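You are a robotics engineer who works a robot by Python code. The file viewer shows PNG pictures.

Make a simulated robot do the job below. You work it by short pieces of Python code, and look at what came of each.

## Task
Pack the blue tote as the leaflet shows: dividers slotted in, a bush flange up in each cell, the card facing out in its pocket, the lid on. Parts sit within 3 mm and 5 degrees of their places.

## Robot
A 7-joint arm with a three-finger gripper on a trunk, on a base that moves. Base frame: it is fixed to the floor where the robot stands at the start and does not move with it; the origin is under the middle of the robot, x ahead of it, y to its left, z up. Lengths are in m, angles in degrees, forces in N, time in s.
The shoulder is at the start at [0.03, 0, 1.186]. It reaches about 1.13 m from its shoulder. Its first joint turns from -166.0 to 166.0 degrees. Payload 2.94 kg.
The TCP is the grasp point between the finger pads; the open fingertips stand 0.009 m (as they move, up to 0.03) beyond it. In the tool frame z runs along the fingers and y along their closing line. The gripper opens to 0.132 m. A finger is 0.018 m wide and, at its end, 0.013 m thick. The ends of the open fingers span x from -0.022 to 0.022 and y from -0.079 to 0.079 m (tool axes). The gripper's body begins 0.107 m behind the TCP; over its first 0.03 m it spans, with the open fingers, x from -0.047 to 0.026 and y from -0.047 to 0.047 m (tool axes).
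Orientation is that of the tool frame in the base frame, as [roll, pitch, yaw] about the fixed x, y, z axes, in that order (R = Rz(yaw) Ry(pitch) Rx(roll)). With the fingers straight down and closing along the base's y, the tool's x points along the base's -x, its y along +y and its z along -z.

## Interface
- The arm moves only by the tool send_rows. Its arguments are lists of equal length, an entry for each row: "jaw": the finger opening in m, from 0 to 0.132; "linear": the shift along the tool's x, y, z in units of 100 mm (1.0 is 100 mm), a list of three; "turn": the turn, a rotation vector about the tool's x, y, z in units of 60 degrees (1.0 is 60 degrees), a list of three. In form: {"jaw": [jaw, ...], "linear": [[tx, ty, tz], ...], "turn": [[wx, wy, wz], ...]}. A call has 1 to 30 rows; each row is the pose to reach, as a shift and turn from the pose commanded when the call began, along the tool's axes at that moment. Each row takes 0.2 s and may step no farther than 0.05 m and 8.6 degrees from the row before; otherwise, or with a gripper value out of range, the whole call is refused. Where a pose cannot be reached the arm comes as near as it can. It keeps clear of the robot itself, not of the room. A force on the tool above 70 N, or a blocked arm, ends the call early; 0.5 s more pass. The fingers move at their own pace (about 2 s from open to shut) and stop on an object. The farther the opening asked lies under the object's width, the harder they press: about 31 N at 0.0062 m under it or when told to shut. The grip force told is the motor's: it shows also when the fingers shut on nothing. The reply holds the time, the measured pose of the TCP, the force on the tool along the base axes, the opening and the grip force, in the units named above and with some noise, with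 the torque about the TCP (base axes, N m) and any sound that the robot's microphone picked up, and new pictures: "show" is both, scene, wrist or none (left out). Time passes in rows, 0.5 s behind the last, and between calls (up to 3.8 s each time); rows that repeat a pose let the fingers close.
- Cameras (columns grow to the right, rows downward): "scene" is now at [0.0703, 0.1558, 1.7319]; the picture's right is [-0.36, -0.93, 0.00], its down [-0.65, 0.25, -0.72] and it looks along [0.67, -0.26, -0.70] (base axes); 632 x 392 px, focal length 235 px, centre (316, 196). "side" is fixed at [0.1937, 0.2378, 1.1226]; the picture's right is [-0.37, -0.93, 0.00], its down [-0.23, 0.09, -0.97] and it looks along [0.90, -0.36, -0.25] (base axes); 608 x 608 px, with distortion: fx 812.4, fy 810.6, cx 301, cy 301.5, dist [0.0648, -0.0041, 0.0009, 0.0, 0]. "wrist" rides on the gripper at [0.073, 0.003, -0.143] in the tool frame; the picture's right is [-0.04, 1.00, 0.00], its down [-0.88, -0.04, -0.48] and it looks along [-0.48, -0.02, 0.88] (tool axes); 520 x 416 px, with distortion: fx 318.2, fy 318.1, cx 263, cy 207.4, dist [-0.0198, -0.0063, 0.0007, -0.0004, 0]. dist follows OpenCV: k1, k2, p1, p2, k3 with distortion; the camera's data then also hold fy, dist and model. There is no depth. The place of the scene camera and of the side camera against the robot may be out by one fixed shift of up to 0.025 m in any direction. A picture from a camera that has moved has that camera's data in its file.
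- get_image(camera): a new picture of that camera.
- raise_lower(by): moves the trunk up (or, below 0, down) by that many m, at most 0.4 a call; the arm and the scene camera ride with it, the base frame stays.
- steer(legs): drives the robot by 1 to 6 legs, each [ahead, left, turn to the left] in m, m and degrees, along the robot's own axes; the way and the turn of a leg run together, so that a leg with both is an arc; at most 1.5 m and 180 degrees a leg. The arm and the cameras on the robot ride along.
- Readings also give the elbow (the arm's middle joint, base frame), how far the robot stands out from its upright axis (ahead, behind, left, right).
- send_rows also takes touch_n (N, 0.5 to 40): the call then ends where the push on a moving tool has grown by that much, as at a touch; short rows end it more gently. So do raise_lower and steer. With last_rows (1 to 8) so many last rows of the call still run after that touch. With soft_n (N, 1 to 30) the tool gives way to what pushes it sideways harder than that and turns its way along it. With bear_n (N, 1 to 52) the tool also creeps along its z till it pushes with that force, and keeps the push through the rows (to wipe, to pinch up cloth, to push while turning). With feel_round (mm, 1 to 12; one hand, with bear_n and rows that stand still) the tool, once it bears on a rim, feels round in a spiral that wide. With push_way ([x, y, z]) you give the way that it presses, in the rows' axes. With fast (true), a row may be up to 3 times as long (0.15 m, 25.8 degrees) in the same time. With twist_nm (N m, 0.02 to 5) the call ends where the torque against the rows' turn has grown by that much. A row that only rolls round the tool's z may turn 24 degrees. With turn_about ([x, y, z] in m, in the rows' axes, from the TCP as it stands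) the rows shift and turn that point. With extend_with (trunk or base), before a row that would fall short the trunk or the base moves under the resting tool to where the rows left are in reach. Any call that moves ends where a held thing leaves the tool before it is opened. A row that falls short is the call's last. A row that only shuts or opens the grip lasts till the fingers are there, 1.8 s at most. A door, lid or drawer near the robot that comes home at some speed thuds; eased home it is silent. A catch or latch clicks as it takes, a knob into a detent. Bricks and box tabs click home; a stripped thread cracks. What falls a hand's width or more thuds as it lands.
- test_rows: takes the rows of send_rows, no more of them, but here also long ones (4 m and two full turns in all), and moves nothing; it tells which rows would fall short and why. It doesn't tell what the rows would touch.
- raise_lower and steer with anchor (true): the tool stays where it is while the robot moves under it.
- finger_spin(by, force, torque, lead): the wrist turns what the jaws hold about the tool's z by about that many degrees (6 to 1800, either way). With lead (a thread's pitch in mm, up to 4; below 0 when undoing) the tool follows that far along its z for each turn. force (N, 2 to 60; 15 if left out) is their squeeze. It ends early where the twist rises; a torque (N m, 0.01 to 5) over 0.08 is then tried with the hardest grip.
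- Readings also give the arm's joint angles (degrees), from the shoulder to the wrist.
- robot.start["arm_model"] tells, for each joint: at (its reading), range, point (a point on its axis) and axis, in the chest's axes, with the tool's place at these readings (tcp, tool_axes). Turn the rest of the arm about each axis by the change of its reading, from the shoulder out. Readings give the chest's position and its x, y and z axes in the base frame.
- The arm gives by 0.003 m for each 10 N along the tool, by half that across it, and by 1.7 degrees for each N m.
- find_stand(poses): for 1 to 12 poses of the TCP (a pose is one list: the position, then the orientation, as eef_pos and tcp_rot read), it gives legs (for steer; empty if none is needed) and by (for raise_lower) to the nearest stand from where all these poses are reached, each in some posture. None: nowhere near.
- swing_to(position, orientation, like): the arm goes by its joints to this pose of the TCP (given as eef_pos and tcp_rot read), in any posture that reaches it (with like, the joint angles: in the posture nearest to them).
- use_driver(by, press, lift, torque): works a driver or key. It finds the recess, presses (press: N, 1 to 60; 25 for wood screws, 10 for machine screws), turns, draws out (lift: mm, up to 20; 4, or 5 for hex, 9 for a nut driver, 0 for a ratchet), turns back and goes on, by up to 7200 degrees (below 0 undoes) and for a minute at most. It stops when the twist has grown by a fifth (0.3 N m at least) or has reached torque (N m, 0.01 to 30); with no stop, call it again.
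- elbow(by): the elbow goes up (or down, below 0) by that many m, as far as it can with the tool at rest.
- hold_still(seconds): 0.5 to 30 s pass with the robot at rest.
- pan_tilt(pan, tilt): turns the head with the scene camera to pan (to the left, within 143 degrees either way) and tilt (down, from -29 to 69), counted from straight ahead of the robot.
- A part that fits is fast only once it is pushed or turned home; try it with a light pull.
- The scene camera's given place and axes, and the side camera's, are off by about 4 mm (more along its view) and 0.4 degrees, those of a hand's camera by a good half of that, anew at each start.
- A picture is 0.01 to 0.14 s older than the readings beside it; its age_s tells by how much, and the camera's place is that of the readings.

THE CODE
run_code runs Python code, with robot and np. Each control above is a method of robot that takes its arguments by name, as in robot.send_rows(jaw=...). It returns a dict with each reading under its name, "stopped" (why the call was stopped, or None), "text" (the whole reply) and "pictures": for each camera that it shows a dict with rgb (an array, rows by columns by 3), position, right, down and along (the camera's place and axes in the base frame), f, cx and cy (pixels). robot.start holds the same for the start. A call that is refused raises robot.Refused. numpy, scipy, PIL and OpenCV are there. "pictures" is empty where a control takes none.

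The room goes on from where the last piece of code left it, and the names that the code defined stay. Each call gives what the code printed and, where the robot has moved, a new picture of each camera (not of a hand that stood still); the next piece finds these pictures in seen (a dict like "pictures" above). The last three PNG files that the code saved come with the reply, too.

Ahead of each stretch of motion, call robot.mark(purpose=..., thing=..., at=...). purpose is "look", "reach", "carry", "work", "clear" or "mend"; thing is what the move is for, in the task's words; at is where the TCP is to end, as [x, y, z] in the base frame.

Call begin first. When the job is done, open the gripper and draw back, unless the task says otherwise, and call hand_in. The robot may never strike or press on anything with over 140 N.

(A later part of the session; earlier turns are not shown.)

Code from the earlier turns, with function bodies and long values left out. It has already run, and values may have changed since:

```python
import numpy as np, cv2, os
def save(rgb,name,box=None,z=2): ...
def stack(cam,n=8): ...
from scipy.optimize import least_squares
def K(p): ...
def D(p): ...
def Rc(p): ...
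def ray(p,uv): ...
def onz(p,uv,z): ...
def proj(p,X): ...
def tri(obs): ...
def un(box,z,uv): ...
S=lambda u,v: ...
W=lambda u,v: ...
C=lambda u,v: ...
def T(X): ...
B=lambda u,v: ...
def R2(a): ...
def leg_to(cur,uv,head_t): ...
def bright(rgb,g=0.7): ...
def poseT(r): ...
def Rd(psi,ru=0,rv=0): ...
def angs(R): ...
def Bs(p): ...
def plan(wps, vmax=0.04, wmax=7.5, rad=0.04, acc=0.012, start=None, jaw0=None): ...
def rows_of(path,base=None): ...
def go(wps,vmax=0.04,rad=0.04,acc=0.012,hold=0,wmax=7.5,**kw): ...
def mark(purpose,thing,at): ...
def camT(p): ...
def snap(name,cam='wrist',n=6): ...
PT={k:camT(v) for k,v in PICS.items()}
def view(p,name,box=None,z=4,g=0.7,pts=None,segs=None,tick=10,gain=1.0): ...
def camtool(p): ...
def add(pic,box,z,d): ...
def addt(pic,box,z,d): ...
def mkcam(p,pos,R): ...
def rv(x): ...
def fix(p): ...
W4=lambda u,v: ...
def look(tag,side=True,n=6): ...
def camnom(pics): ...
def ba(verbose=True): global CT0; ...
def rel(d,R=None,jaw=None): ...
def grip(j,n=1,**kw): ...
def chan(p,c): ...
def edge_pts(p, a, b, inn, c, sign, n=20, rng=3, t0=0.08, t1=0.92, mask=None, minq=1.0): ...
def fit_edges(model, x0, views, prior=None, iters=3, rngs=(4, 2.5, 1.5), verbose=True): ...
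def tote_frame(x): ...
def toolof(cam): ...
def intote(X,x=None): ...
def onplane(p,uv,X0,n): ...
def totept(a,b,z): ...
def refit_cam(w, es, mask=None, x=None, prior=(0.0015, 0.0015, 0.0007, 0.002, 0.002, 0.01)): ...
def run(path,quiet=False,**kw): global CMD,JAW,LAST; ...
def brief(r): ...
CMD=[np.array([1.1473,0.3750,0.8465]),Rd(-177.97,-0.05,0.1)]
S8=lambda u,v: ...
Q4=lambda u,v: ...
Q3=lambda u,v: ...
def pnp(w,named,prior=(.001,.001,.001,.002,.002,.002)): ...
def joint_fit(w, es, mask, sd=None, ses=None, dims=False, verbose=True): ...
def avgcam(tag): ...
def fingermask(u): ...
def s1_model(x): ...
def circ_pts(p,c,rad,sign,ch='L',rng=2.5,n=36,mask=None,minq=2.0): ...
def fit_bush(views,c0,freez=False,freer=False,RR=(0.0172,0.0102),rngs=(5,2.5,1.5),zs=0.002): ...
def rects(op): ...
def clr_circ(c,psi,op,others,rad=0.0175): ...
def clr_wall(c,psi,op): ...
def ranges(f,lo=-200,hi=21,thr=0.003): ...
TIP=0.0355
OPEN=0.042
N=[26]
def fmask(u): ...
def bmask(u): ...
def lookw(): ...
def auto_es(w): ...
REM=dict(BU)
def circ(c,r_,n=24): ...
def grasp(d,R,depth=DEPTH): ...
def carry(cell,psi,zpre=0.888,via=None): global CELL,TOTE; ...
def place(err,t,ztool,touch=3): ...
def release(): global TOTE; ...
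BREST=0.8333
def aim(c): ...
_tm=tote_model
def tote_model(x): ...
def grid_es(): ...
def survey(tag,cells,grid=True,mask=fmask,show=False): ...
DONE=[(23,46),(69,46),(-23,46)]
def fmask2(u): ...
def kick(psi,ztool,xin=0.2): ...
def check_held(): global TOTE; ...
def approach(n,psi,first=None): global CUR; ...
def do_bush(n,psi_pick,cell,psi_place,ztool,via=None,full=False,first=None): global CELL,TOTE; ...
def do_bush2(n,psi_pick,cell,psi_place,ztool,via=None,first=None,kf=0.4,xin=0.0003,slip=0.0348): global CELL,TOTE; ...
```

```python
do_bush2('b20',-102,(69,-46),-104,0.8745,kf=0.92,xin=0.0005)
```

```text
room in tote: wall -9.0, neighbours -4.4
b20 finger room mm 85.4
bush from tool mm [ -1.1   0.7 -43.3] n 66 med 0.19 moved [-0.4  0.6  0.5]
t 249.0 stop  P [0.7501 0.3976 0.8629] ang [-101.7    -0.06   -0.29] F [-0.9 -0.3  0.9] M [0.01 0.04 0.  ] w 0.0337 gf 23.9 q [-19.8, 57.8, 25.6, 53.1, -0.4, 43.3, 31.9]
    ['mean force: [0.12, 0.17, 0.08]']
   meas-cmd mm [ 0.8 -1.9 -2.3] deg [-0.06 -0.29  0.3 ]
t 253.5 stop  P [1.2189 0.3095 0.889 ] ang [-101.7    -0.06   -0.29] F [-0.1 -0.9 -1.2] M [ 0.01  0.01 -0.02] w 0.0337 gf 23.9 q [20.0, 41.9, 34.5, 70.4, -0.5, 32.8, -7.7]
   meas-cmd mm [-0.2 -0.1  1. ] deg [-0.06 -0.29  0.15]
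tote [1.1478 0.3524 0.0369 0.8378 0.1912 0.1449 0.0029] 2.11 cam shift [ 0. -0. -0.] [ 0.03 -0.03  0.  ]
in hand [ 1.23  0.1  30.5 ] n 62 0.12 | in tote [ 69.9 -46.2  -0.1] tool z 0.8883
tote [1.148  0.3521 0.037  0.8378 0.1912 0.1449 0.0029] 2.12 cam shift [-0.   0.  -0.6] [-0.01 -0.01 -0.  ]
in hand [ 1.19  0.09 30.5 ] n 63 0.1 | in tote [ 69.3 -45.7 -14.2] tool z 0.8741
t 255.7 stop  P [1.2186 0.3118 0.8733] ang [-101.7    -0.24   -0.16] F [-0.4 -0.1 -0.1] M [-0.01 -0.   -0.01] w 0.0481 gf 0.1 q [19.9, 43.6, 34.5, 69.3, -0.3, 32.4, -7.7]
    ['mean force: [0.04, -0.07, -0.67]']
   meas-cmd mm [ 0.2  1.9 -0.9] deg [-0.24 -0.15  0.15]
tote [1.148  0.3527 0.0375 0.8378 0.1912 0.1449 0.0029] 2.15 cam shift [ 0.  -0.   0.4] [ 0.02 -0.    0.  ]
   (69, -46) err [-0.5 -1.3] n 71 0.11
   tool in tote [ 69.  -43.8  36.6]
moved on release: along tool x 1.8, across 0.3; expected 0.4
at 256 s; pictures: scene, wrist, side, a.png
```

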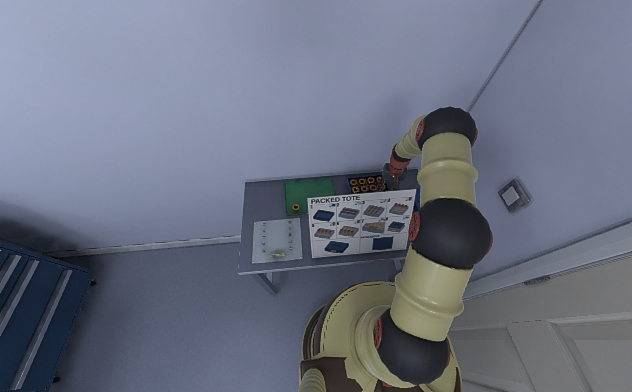

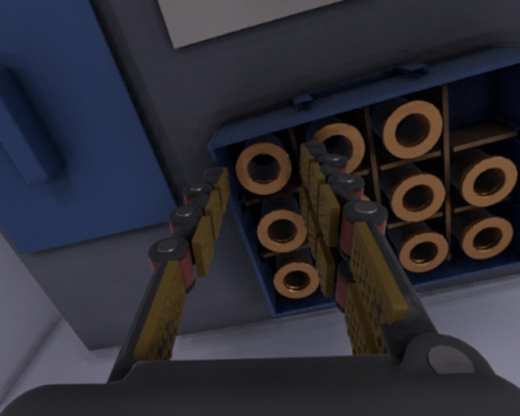

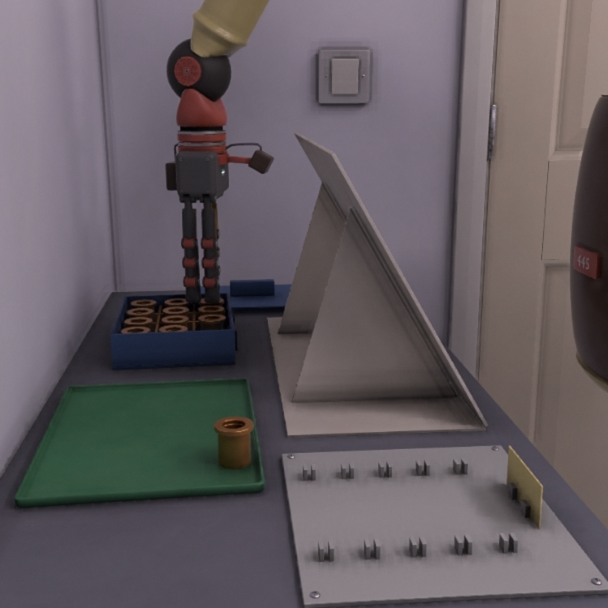

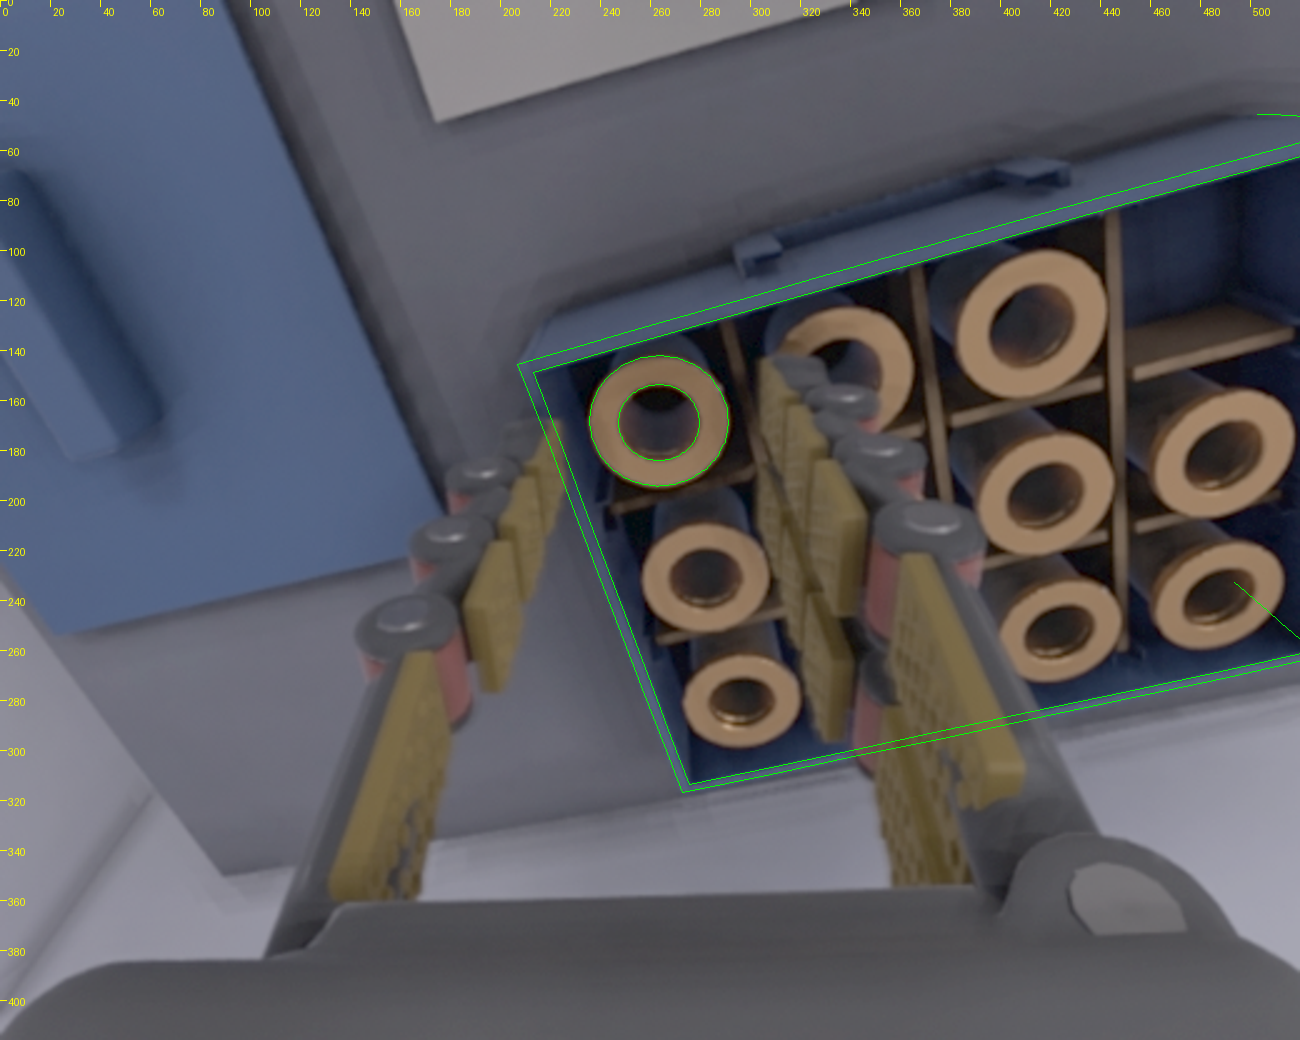

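```python
_kick=kick
def kick(psi,ztool,xin=0.2): return 1.9*np.array([np.cos(np.radians(psi)),np.sin(np.radians(psi))])
do_bush2('b00',-165,(-69,-46),-170,0.8745,kf=1.0,xin=0.0002,slip=OPEN)
```

```text
room in tote: wall -9.1, neighbours -3.7
b00 finger room mm 1000.0
bush from tool mm [  0.2   1.  -43.8] n 67 med 0.18 moved [ 0.7 -0.6  0.4]
t 263.1 stop  P [0.7801 0.2818 0.8633] ang [-165.1    -0.14   -0.24] F [-0.3 -0.1 -0.4] M [-0.02  0.    0.  ] w 0.0336 gf 24.1 q [-20.8, 41.2, 37.2, 72.8, -0.2, 28.6, 96.2]
    ['mean force: [0.0, 0.12, -0.14]']
   meas-cmd mm [-0.5  1.4 -1.4] deg [-0.14 -0.24 -0.1 ]
t 266.8 stop  P [1.0812 0.3039 0.8867] ang [-167.7    -0.08   -0.12] F [-0.4  0.5 -0.6] M [0.01 0.   0.01] w 0.0336 gf 18.4 q [8.0, 37.2, 37.8, 76.1, -0.2, 28.6, 70.0]
   meas-cmd mm [-1.4  0.3 -1.3] deg [-0.08 -0.12  0.15]
tote [1.1493 0.3522 0.0364 0.8378 0.1912 0.1449 0.0029] 2.09 cam shift [-0.  0.  0.] [-0.01  0.    0.  ]
in hand [ 0.17  0.18 30.5 ] n 61 0.2 | in tote [-69.2 -46.4  -1.5] tool z 0.8868
tote [1.1494 0.3516 0.0378 0.8378 0.1912 0.1449 0.0029] 2.17 cam shift [-0.   0.   0.4] [-0. -0.  0.]
in hand [ 0.13  0.19 30.5 ] n 63 0.2 | in tote [-66.3 -45.5 -12.7] tool z 0.8757
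trim [-1.1 -0.5 -0. ]
tote [1.149  0.3513 0.0364 0.8378 0.1912 0.1449 0.0029] 2.09 cam shift [ 0.   0.  -0.8] [-0.03  0.01  0.  ]
in hand [ 0.12  0.2  30.5 ] n 64 0.21 | in tote [-67.3 -45.6 -12.6] tool z 0.8758
t 269.9 stop  P [1.0833 0.3038 0.8762] ang [-167.7    -0.17   -0.14] F [-0.1 -0.   0.2] M [-0.02  0.    0.01] w 0.0415 gf 0.1 q [8.1, 38.6, 37.9, 75.2, -0.2, 28.1, 69.9]
    ['mean force: [0.04, 0.01, -0.76]']
   meas-cmd mm [-0.   0.3  0.5] deg [-0.17 -0.14  0.15]
tote [1.149  0.3512 0.0371 0.8378 0.1912 0.1449 0.0029] 2.12 cam shift [-0.   0.  -0.7] [-0.03  0.03 -0.  ]
   (-69, -46) err [-1.6  4.9] n 67 0.16
   tool in tote [-67.7 -45.4  37.5]
moved on release: along tool x 2.5, across 5.0; expected 1.9
at 270 s; pictures: scene, wrist, side, a.png
```

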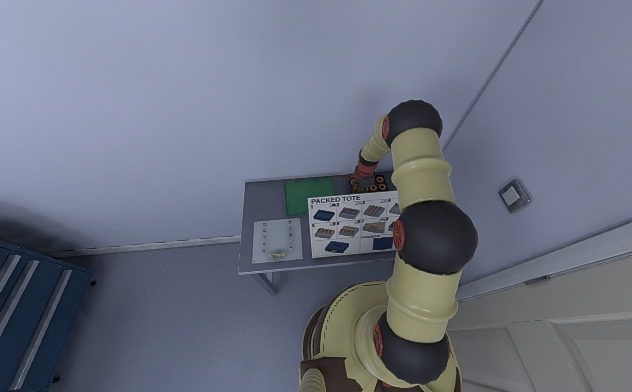

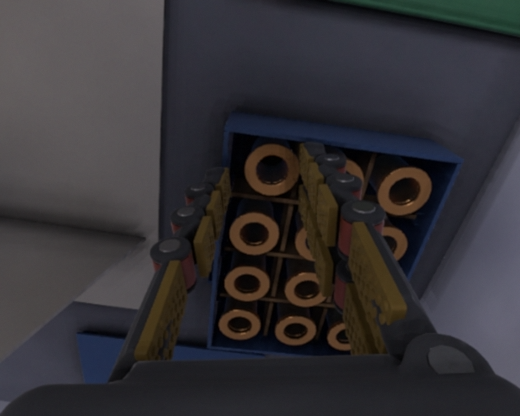

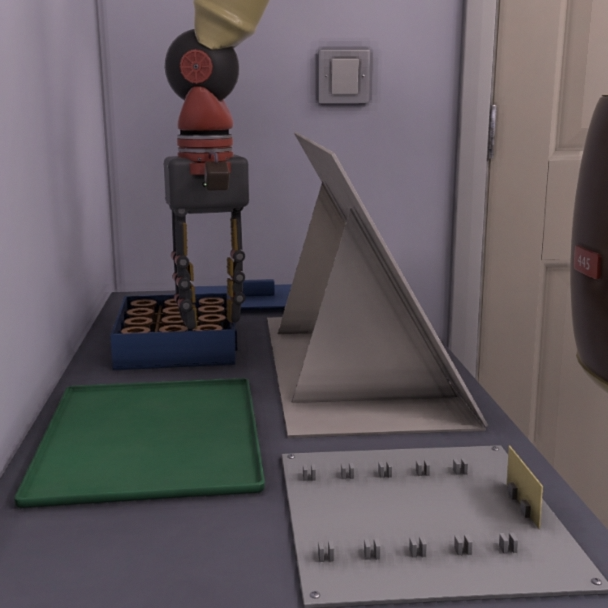

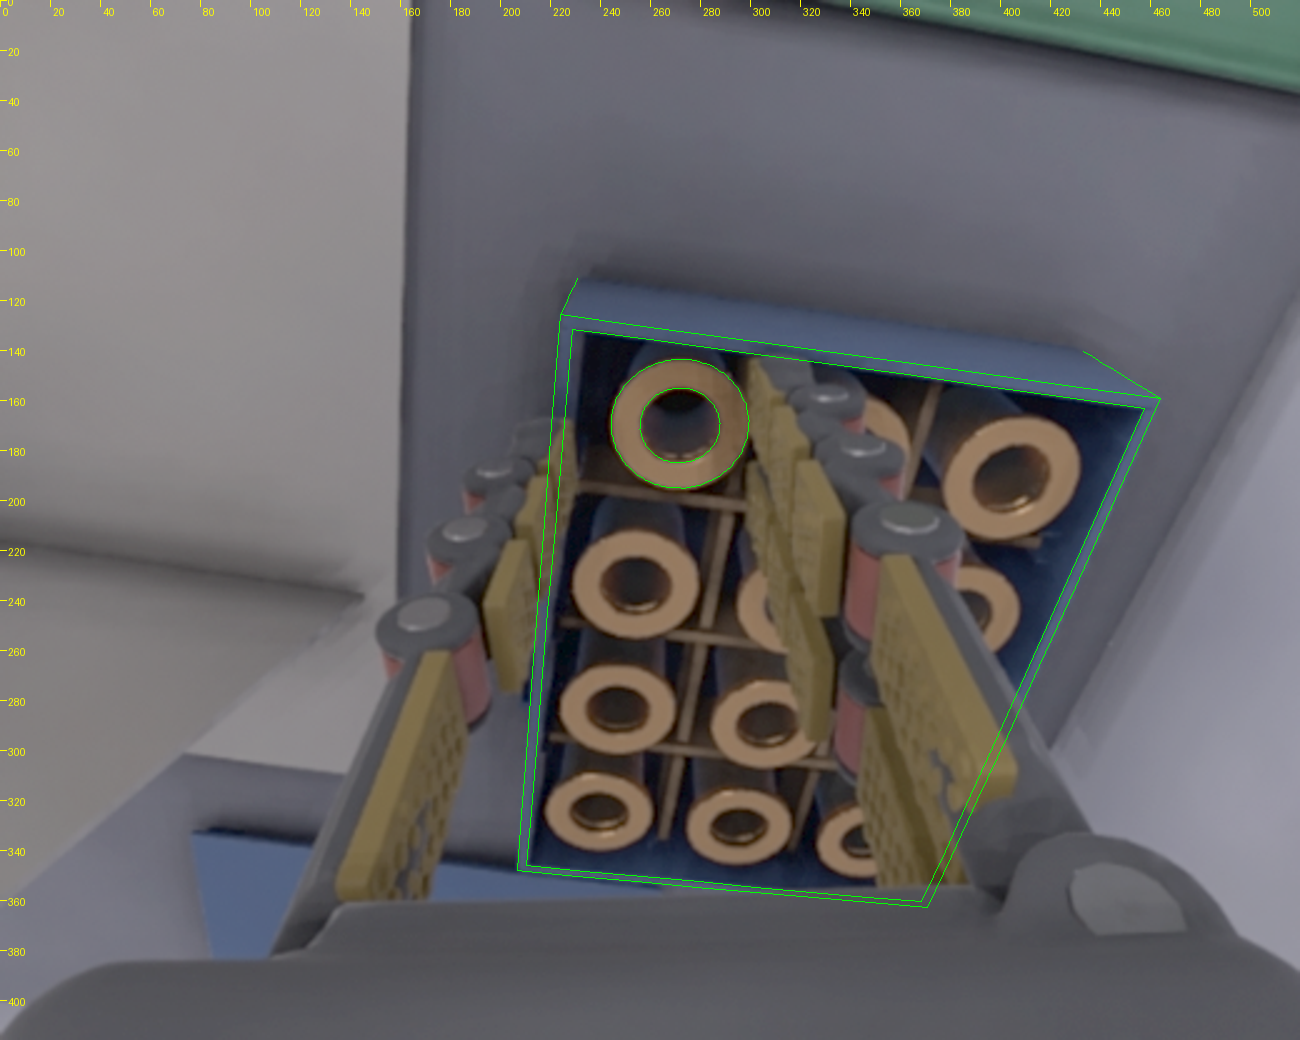

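```python
w=avgcam(str(N[0]-1)); X7,w=joint_fit(w,auto_es(w)+grid_es(),fmask,verbose=False); t,Rm=toolof(w)
m2=lambda u:u[1]>350 or (u[1]>138 and 298<u[0]<322+(u[1]-138)*0.8) or (u[1]>163 and 200-(u[1]-163)*0.7<u[0]<231)
c,e1,e2=tote_frame(X7); X=c+e1*(-0.0706)+e2*(-0.0411); X[2]=BREST
xb,k,m=fit_bush([(w,m2)],X,RR=(0.0173,0.0096)); print(intote(xb[:3],X7),k,m, 'true-cmd',(t-CMD[0])*1e3)
OFFC=t-CMD[0]
Rflat=Rd(-166+np.degrees(X7[2])); TH=np.radians(18); RH=Rflat@rv([0,-TH,0])
print(RH.round(3))
EH=np.array([0.0223,0.028,TIP])
Etarget=xb[:3]+Rflat[:,0]*0.0035; Etarget[2]=BREST+0.004
pH=Etarget-RH@EH-OFFC
Enow=t+Rm@EH; print('E now',intote(Enow,X7),'E to',intote(Etarget,X7),'TCP',pH, CMD[0])
Emid=Etarget.copy(); Emid[2]=0.8425
pM=Emid-RH@EH-OFFC
path=plan([(pM,RH),(pH,)],vmax=0.012,acc=0.005,rad=0.003,wmax=4)
for p,R,j in path: print(intote(p+OFFC+R@EH,X7).round(1), intote(p+OFFC+R@np.array([0.009,-0.0214,TIP]),X7).round(1))
print(robot.test_rows(**rows_of(path))['text'])
```

```text
tote [1.149  0.3512 0.0372 0.8378 0.1912 0.1449 0.0029] 2.13 cam shift [-0.   0.  -0.8] [-0.02  0.03 -0.  ]
[-70.6444 -41.0719  -4.5401] 67 0.1346281648661791 true-cmd [-0.2854 -0.182  -0.3955]
[[-0.914 -0.278  0.297]
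 [-0.264  0.961  0.086]
 [-0.309  0.    -0.951]]
E now [-94.5567 -21.9328   1.8153] E to [-74.0404 -41.9186  -0.5398] TCP [1.0945 0.2827 0.8783] [1.0833 0.3035 0.8757]
[-92.9 -23.4   2.1] [-71.  -69.6   2.4]
[-89.6 -26.8   2.3] [-67.2 -72.8   3.3]
[-85.6 -30.9   2.8] [-62.6 -76.6   4.5]
[-81.5 -34.9   3.3] [-58.  -80.3   5.9]
[-77.3 -38.9   4. ] [-53.4 -84.    7.5]
[-74.1 -41.8   3.6] [-49.9 -86.6   7.7]
[-74.  -41.9  -0.5] [-49.8 -86.8   3.6]
every row is in reach
at 270 s; pictures: scene, wrist, side
```

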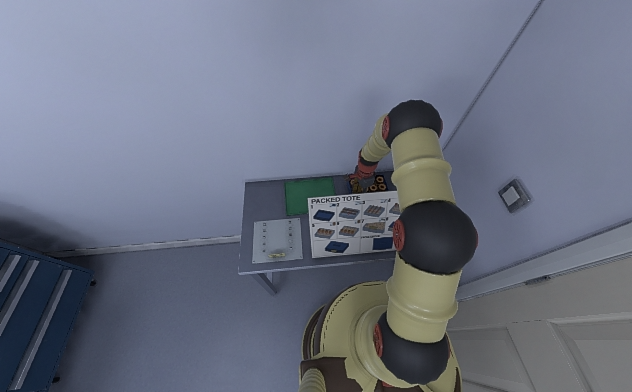

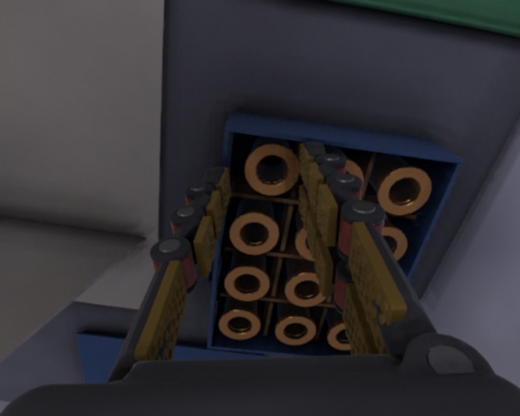

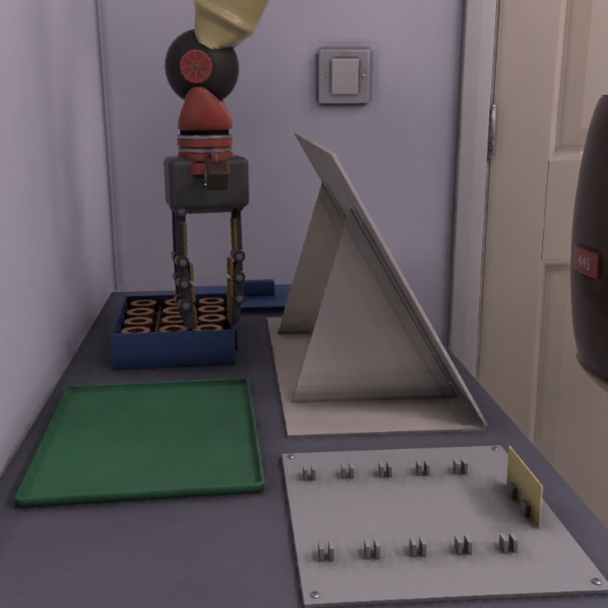

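```python
mark('mend','bush',pH+[0,-0.005,-0.006])
r=run(path,touch_n=4)
w,sd=lookw(); X7,w=joint_fit(w,auto_es(w),fmask,verbose=False); t,Rm=toolof(w)
def fing(t,Rm,op=0.0415):
    S=[]
    h=op/2+0.0006
    for x0,x1,y0,y1 in [(0.0044,0.0223,h,h+0.013),(-0.009,0.009,-h-0.013,-h)]:
        P=[t+Rm@np.array([x,y,TIP]) for x,y in[(x0,y0),(x1,y0),(x1,y1),(x0,y1)]]
        S+=[(P[i],P[(i+1)%4]) for i in range(4)]
    return S
m3=lambda u:u[1]>350 or (u[1]>140 and 298<u[0]<326+(u[1]-138)*0.8) or (u[1]>163 and 200-(u[1]-163)*0.7<u[0]<231)
x2,k,m=fit_bush([(w,m3)],totept(-0.0706,-0.0411,BREST),RR=(0.0173,0.0096)); print('bush',intote(x2[:3],X7).round(1),k,m,'E',intote(t+Rm@EH,X7).round(1))
view(w,'a.png',(180,70,420,250),5,g=0.55,tick=20,segs=circ(x2[:3],x2[3])+circ(x2[:3],x2[4])+fing(t,Rm)+[v[:2] for v in _tm(X7).values()])
view(sd,'b.png',(100,240,300,370),5,g=0.55,tick=20)
```

```text
t 271.8 stop  P [1.0951 0.2828 0.8799] ang [-163.95    4.73  -17.47] F [ 1.3 -0.2 -0.2] M [-0.03  0.03 -0.01] w 0.0415 gf 0.1 q [1.7, 30.2, 50.3, 74.8, -43.5, 25.5, 112.2]
   meas-cmd mm [0.5 0.1 1.6] deg [-0.25 -0.18 -0.12]
tote [1.1489 0.3482 0.0374 0.8378 0.1912 0.1449 0.0029] 2.14 cam shift [ 0.   0.1 -5.1] [-0.01  0.01  0.  ]
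bush [-71.  -38.5  -4.5] 26 0.5048771768645568 E [-73.3 -38.7  -5. ]
at 272 s; pictures: scene, wrist, side, a.png, b.png
```

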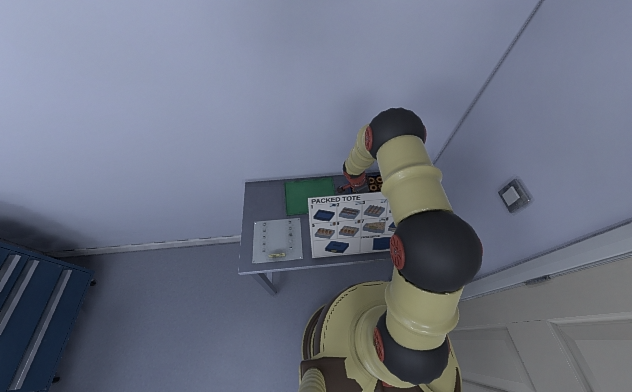

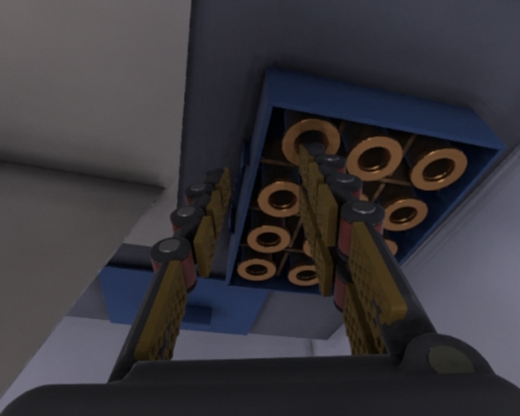

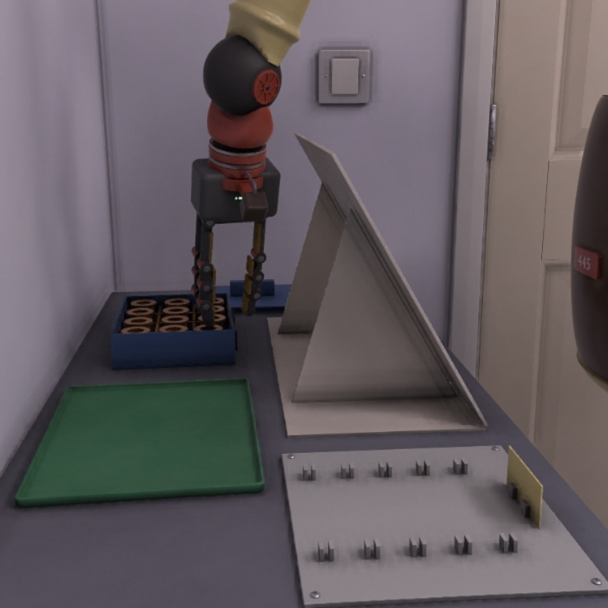

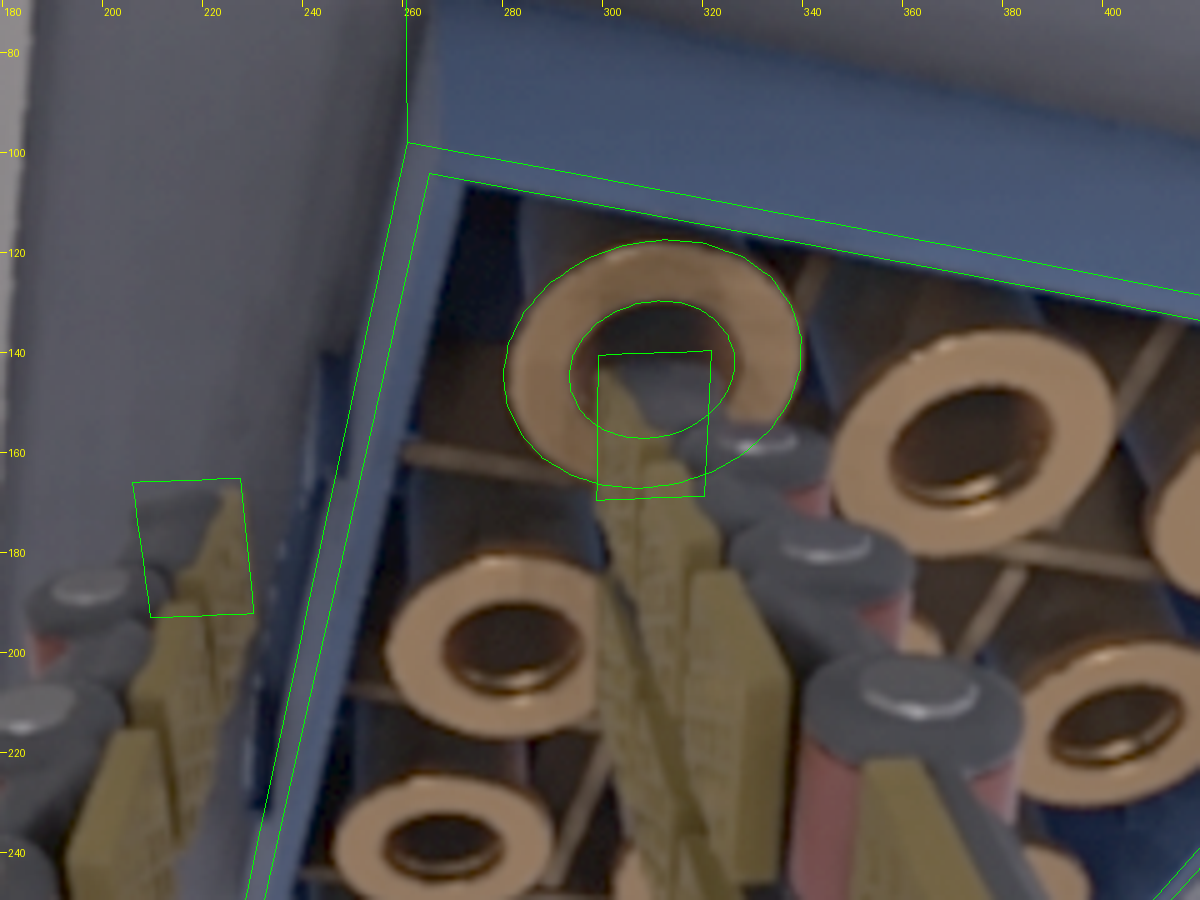

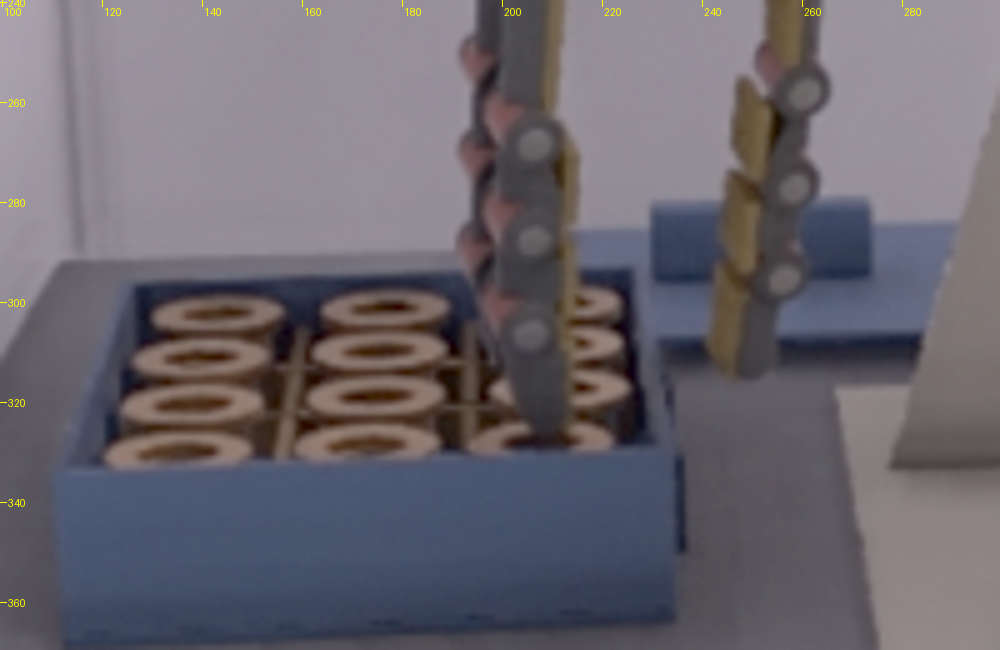

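```python
TOTE=np.array([1.149,0.3512,0.0372,0.8378,0.1912,0.1449,0.0029])
KNOWN={(23,46):(-0.3,0.5),(69,46):(1.0,-1.1),(-23,46):(-0.4,-0.6),(-69,46):(1.3,-0.2),(69,0):(0.1,-0.4),(23,0):(-0.1,0.3),(-23,0):(0.4,0.1),(-69,0):(1.3,0.9),(23,-46):(0.4,-0.3),(-23,-46):(0.8,-0.4),(69,-46):(-0.5,-1.3),(-69,-46):(-1.6,4.9)}
def bushes_here(tag,cells,mask):
    w=avgcam(tag); o={}
    for cell in cells:
        q=(np.array(cell)+KNOWN[cell])*1e-3
        x,k,m=fit_bush([(w,mask)],totept(q[0],q[1],BREST),RR=(0.0173,0.0096)); o[cell]=x
        print(cell,(intote(x[:3])[:2]-q*1e3).round(1),k,round(m,2))
    t,Rm=toolof(w); print('E',intote(t+Rm@EH).round(1))
    return w,o,t,Rm
w,o,t,Rm=bushes_here(str(N[0]-1),[(-69,-46),(-69,0),(-69,46),(-23,-46),(23,-46),(69,-46),(-23,46)],m3)
view(w,'a.png',(180,50,520,310),3.5,g=0.55,tick=20,segs=sum([circ(x[:3],x[3])+circ(x[:3],x[4]) for x in o.values()],[])+fing(t,Rm)+[v[:2] for v in _tm(TOTE).values()])
```

```text
(-69, -46) [2.5 1.3] 36 0.4
(-69, 0) [3.1 2.2] 45 0.49
(-69, 46) [2.5 2.6] 60 0.39
(-23, -46) [3.7 1.3] 54 0.4
(23, -46) [4.  1.4] 71 0.21
(69, -46) [4.6 1.1] 72 0.21
(-23, 46) [2.8 2.7] 55 0.25
E [-73.5 -41.8   0.2]
at 272 s; pictures: a.png
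```

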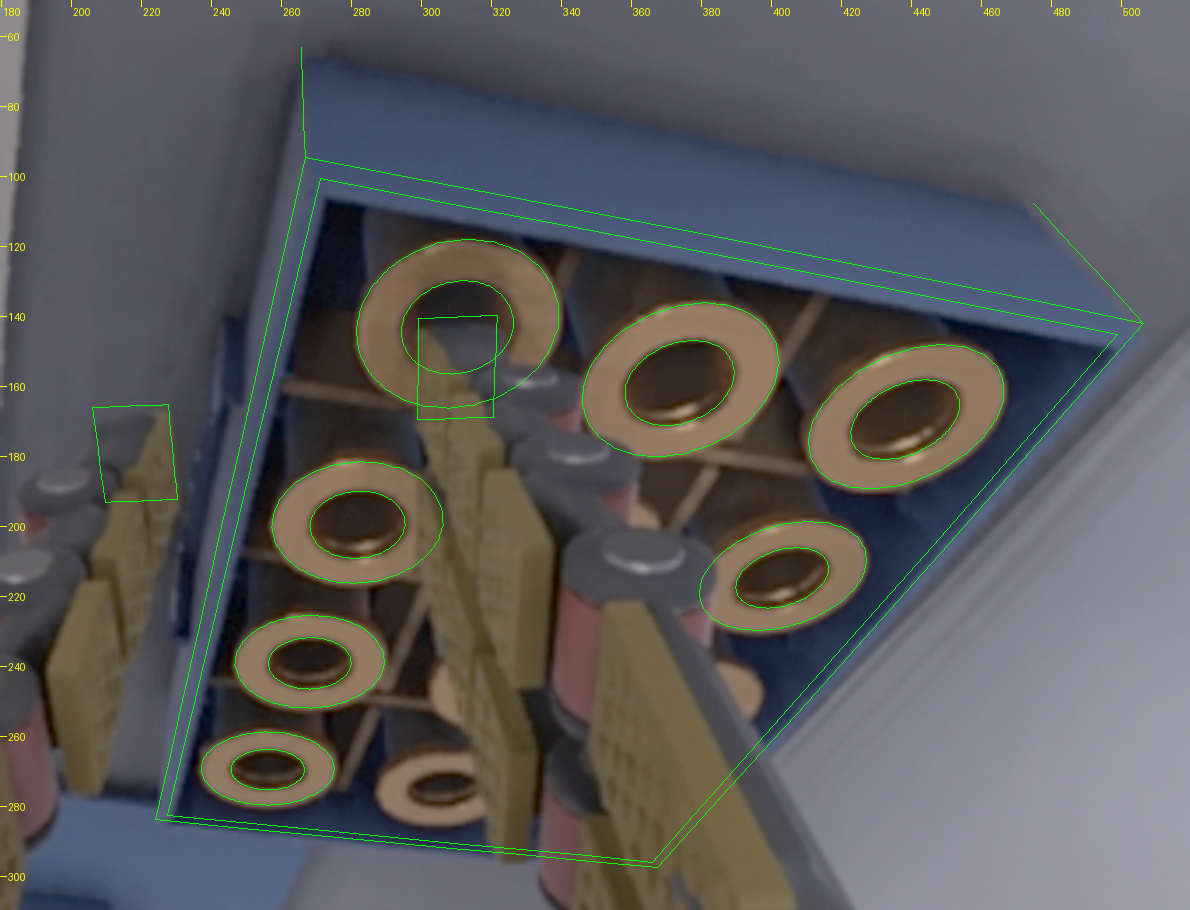

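```python
def cam_by_bushes(tag,cells,mask,T=None):
    T=TOTE if T is None else T
    w0=avgcam(tag); o=w0['position']; d=np.zeros(6); c,e1,e2=tote_frame(T)
    C={}
    for cell in cells:
        q=(np.array(cell)+KNOWN[cell])*1e-3; X=c+e1*q[0]+e2*q[1]; X[2]=BREST; C[cell]=X
    cam=lambda d:mkcam(w0,o+d[:3],rv(d[3:])@Rc(w0))
    for rng in (6,3,1.5):
        w=cam(d); P=[];U=[];Nn=[]
        for X in C.values():
            for rad,sg in((0.0173,-1),(0.0096,1)):
                for a,uv,nn in circ_pts(w,X,rad,sg,rng=rng,mask=mask): P.append(X+rad*np.array([np.cos(a),np.sin(a),0]));U.append(uv);Nn.append(nn)
        P,U,Nn=map(np.array,(P,U,Nn)); f=lambda d:((proj(cam(d),P)-U)*Nn).sum(1)
        d=least_squares(lambda d:np.r_[f(d)/0.5,d/np.array([.003,.003,.002,.002,.002,.003])],d,x_scale=1e-3,loss='cauchy').x
    print('cam shift',(d[:3]*1e3).round(1),np.degrees(d[3:]).round(2),'n',len(P),'med',np.median(np.abs(f(d))).round(2))
    return cam(d)
REF=[(-69,0),(-69,46),(-23,-46),(23,-46),(69,-46),(-23,46)]
def hookstate(tag,guess):
    w=cam_by_bushes(tag,REF,m3); t,Rm=toolof(w)
    x,k,m=fit_bush([(w,m3)],totept(guess[0]*1e-3,guess[1]*1e-3,BREST),RR=(0.0173,0.0096))
    print('bush',intote(x[:3]).round(1),k,round(m,2),'E',intote(t+Rm@EH).round(1))
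    view(w,'a.png',(200,70,420,250),5,g=0.55,tick=20,segs=circ(x[:3],x[3])+circ(x[:3],x[4])+fing(t,Rm)+[v[:2] for v in _tm(TOTE).values()])
    return w,x,t,Rm
w,x,t,Rm=hookstate(str(N[0]-1),(-70.6,-41.1))
```

```text
cam shift [-1.5 -1.6 -3.2] [ 0.28 -0.14  0.03] n 398 med 0.21
bush [-70.8 -41.4  -4.5] 40 0.45 E [-74.6 -42.5  -2.5]
at 272 s; pictures: a.png
```

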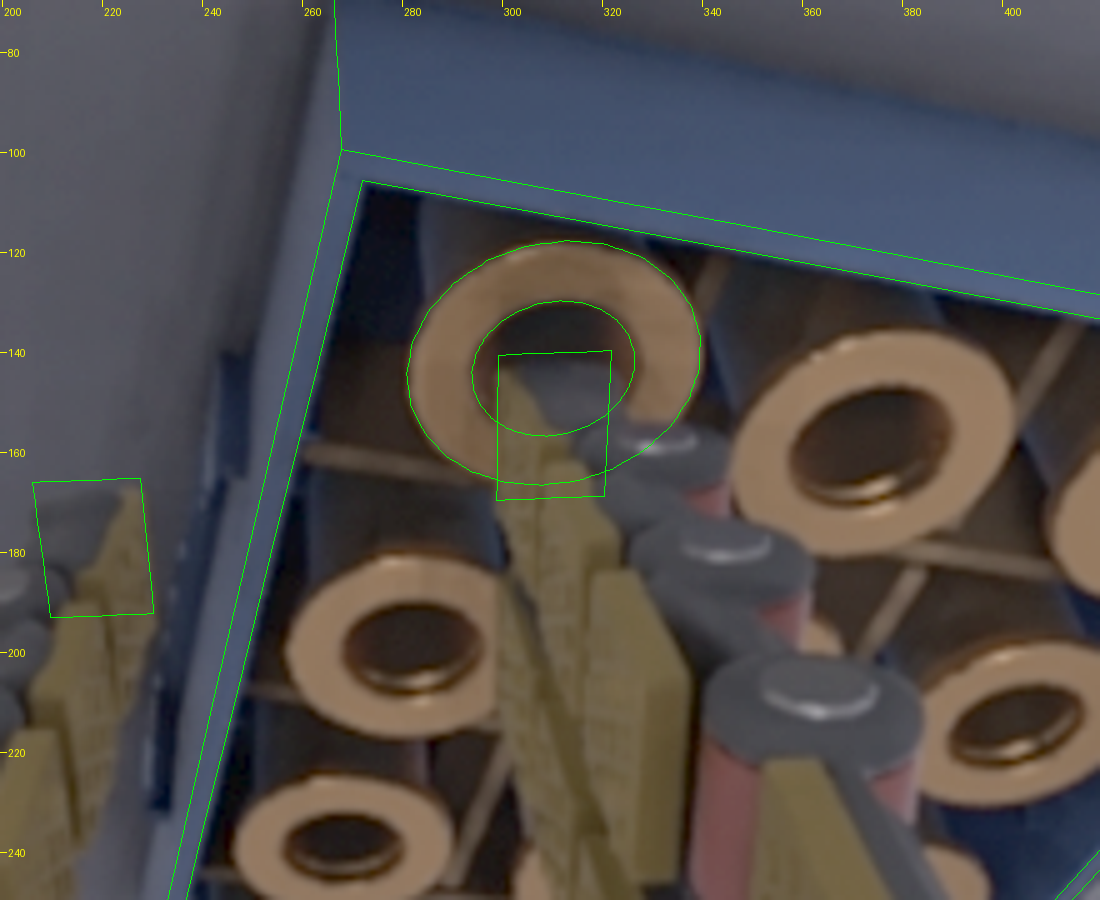

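```python
c,e1,e2=tote_frame(TOTE)
dr=(e1*1.6-e2*6.2)*1e-3
r=go([rel([0,0,-0.0047]),rel(dr+[0,0,-0.0047])],vmax=0.002,acc=0.002,rad=0.0005,touch_n=2.5)
lookw(); w,x,t,Rm=hookstate(str(N[0]-1),(-69.8,-45.0))
```

```text
t 273.4 stop  P [1.0953 0.2764 0.8745] ang [-164.02    4.92  -17.52] F [-0.5  0.6  0.8] M [ 0.03 -0.01 -0.01] w 0.0415 gf 0.1 q [1.9, 29.7, 51.5, 74.8, -44.8, 24.8, 113.4]
   meas-cmd mm [-1.  -0.1  0.9] deg [-0.04 -0.22 -0.16]
cam shift [-1.4 -0.5 -2.8] [ 0.1  -0.06 -0.02] n 393 med 0.21
bush [-71.3 -43.9  -4.5] 30 0.22 E [-73.1 -48.7  -6.4]
at 273 s; pictures: scene, wrist, side, a.png
```

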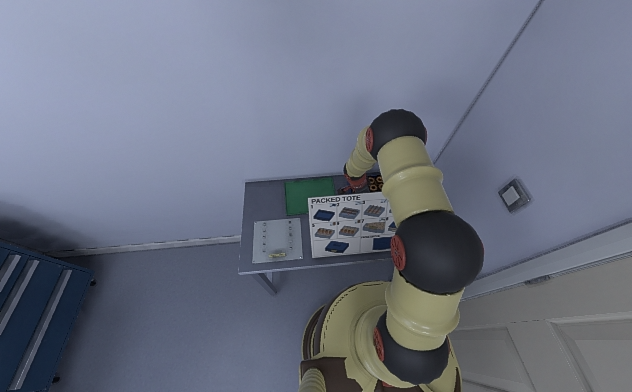

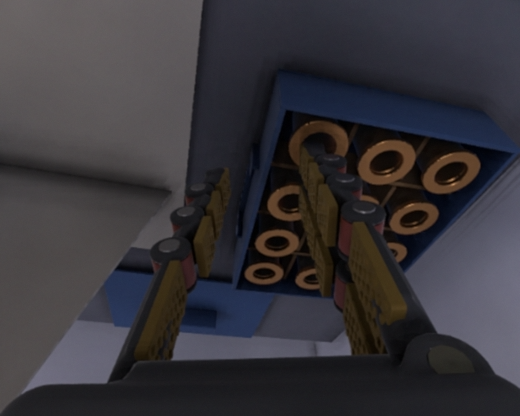

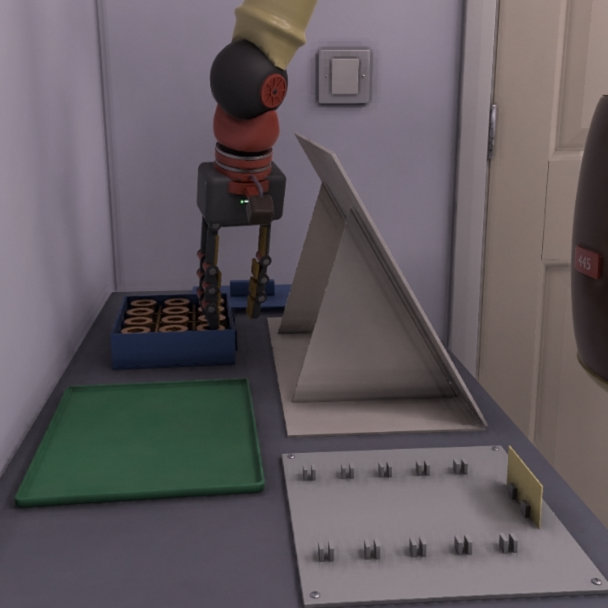

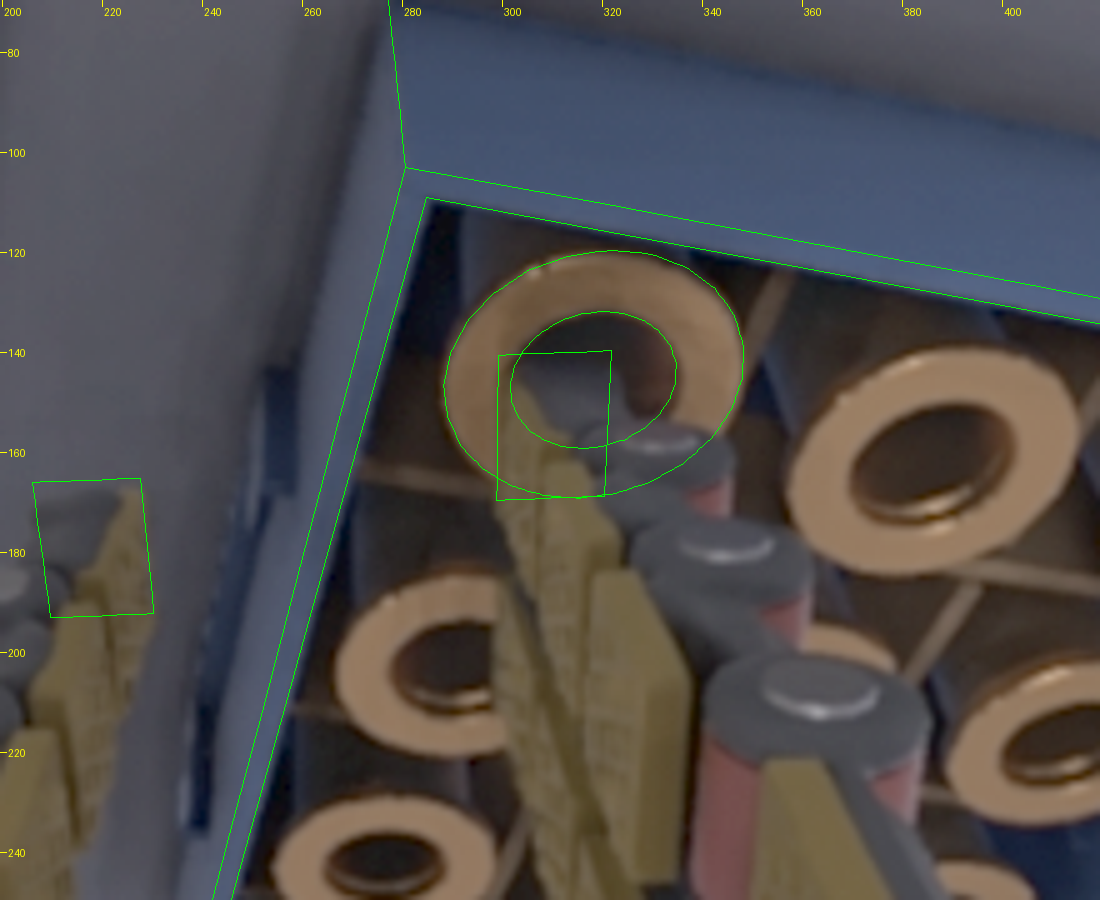

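```python
dr=(e1*3.0-e2*2.0)*1e-3
r=go([rel(dr+[0,0,-0.0003])],vmax=0.0015,acc=0.0015,touch_n=2.5)
lookw(); w,x,t,Rm=hookstate(str(N[0]-1),(-69.8,-46.0))
```

```text
t 274.3 stop  P [1.0986 0.2742 0.8739] ang [-164.03    4.77  -17.36] F [-0.3  0.4  0.4] M [0.01 0.02 0.03] w 0.0415 gf 0.2 q [2.2, 29.5, 51.7, 75.0, -45.0, 24.6, 113.3]
   meas-cmd mm [-0.8 -0.5  0.6] deg [-0.18 -0.05 -0.19]
cam shift [-2.3 -1.2 -2.1] [ 0.13 -0.14 -0.  ] n 387 med 0.29
bush [-69.7 -46.8  -4.5] 32 0.49 E [-71.  -51.1  -6.7]
at 274 s; pictures: scene, wrist, side, a.png
```

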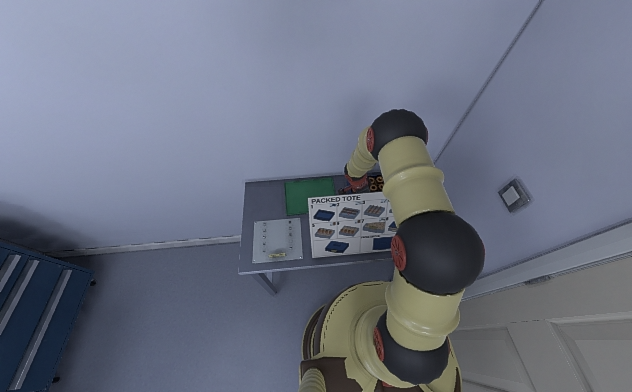

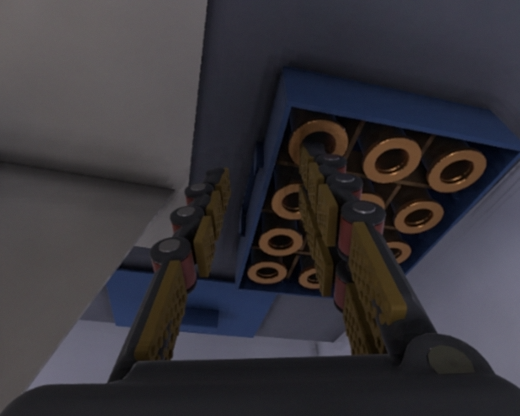

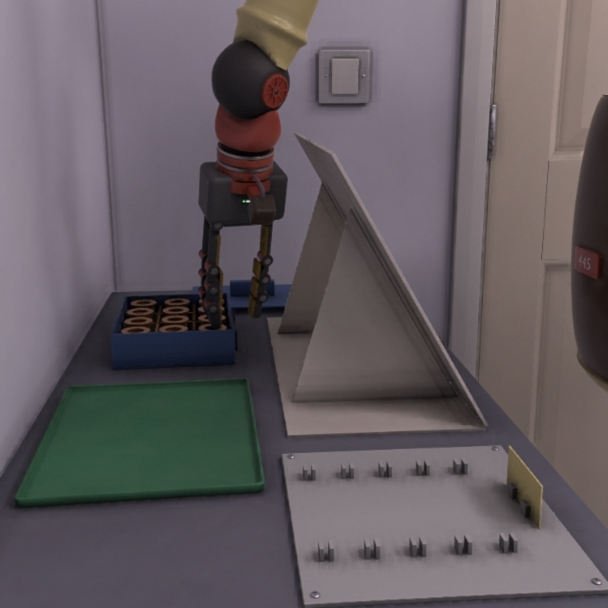

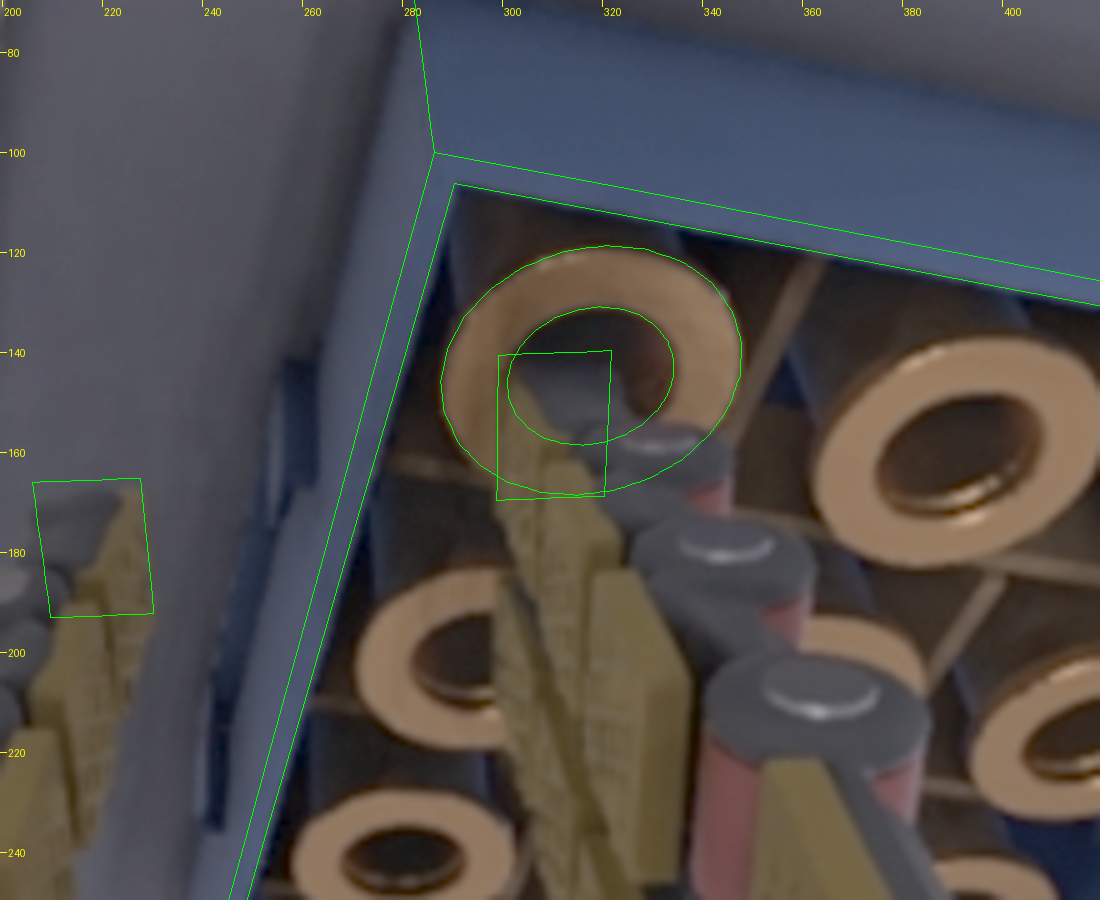

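```python
for k in PT:
    if k.startswith('w') and k[1:].isdigit() and int(k[1:])>=55:
        w=avgcam(k[1:]); print(k,intote(w['position']).round(0),end=' | ')
```

```text
w55 [-241.  -46.  183.] | w56 [  2.  15. 194.] | w57 [  2.  16. 179.] | w58 [  1.  16. 178.] | w59 [-263.  -17.  184.] | w60 [  -1. -118.  195.] | w61 [   0. -117.  170.] | w62 [   1. -117.  169.] | w63 [-415.  -72.  182.] | w64 [ -44. -117.  195.] | w65 [ -45. -116.  176.] | w66 [ -44. -116.  177.] | w67 [ -44. -117.  177.] | w68 [-416.  -10.  184.] | w69 [  47. -116.  195.] | w70 [  47. -116.  181.] | w71 [  47. -115.  181.] | w72 [-446.  -73.  183.] | w73 [-144.  -56.  193.] | w74 [-141.  -56.  182.] | w75 [-143.  -56.  183.] | w76 [-143.  -56.  183.] | w77 [-171.  -91.  155.] | w78 [-170.  -99.  151.] | w79 [-166. -100.  150.] |
at 274 s; pictures: none, as the robot has not moved
```

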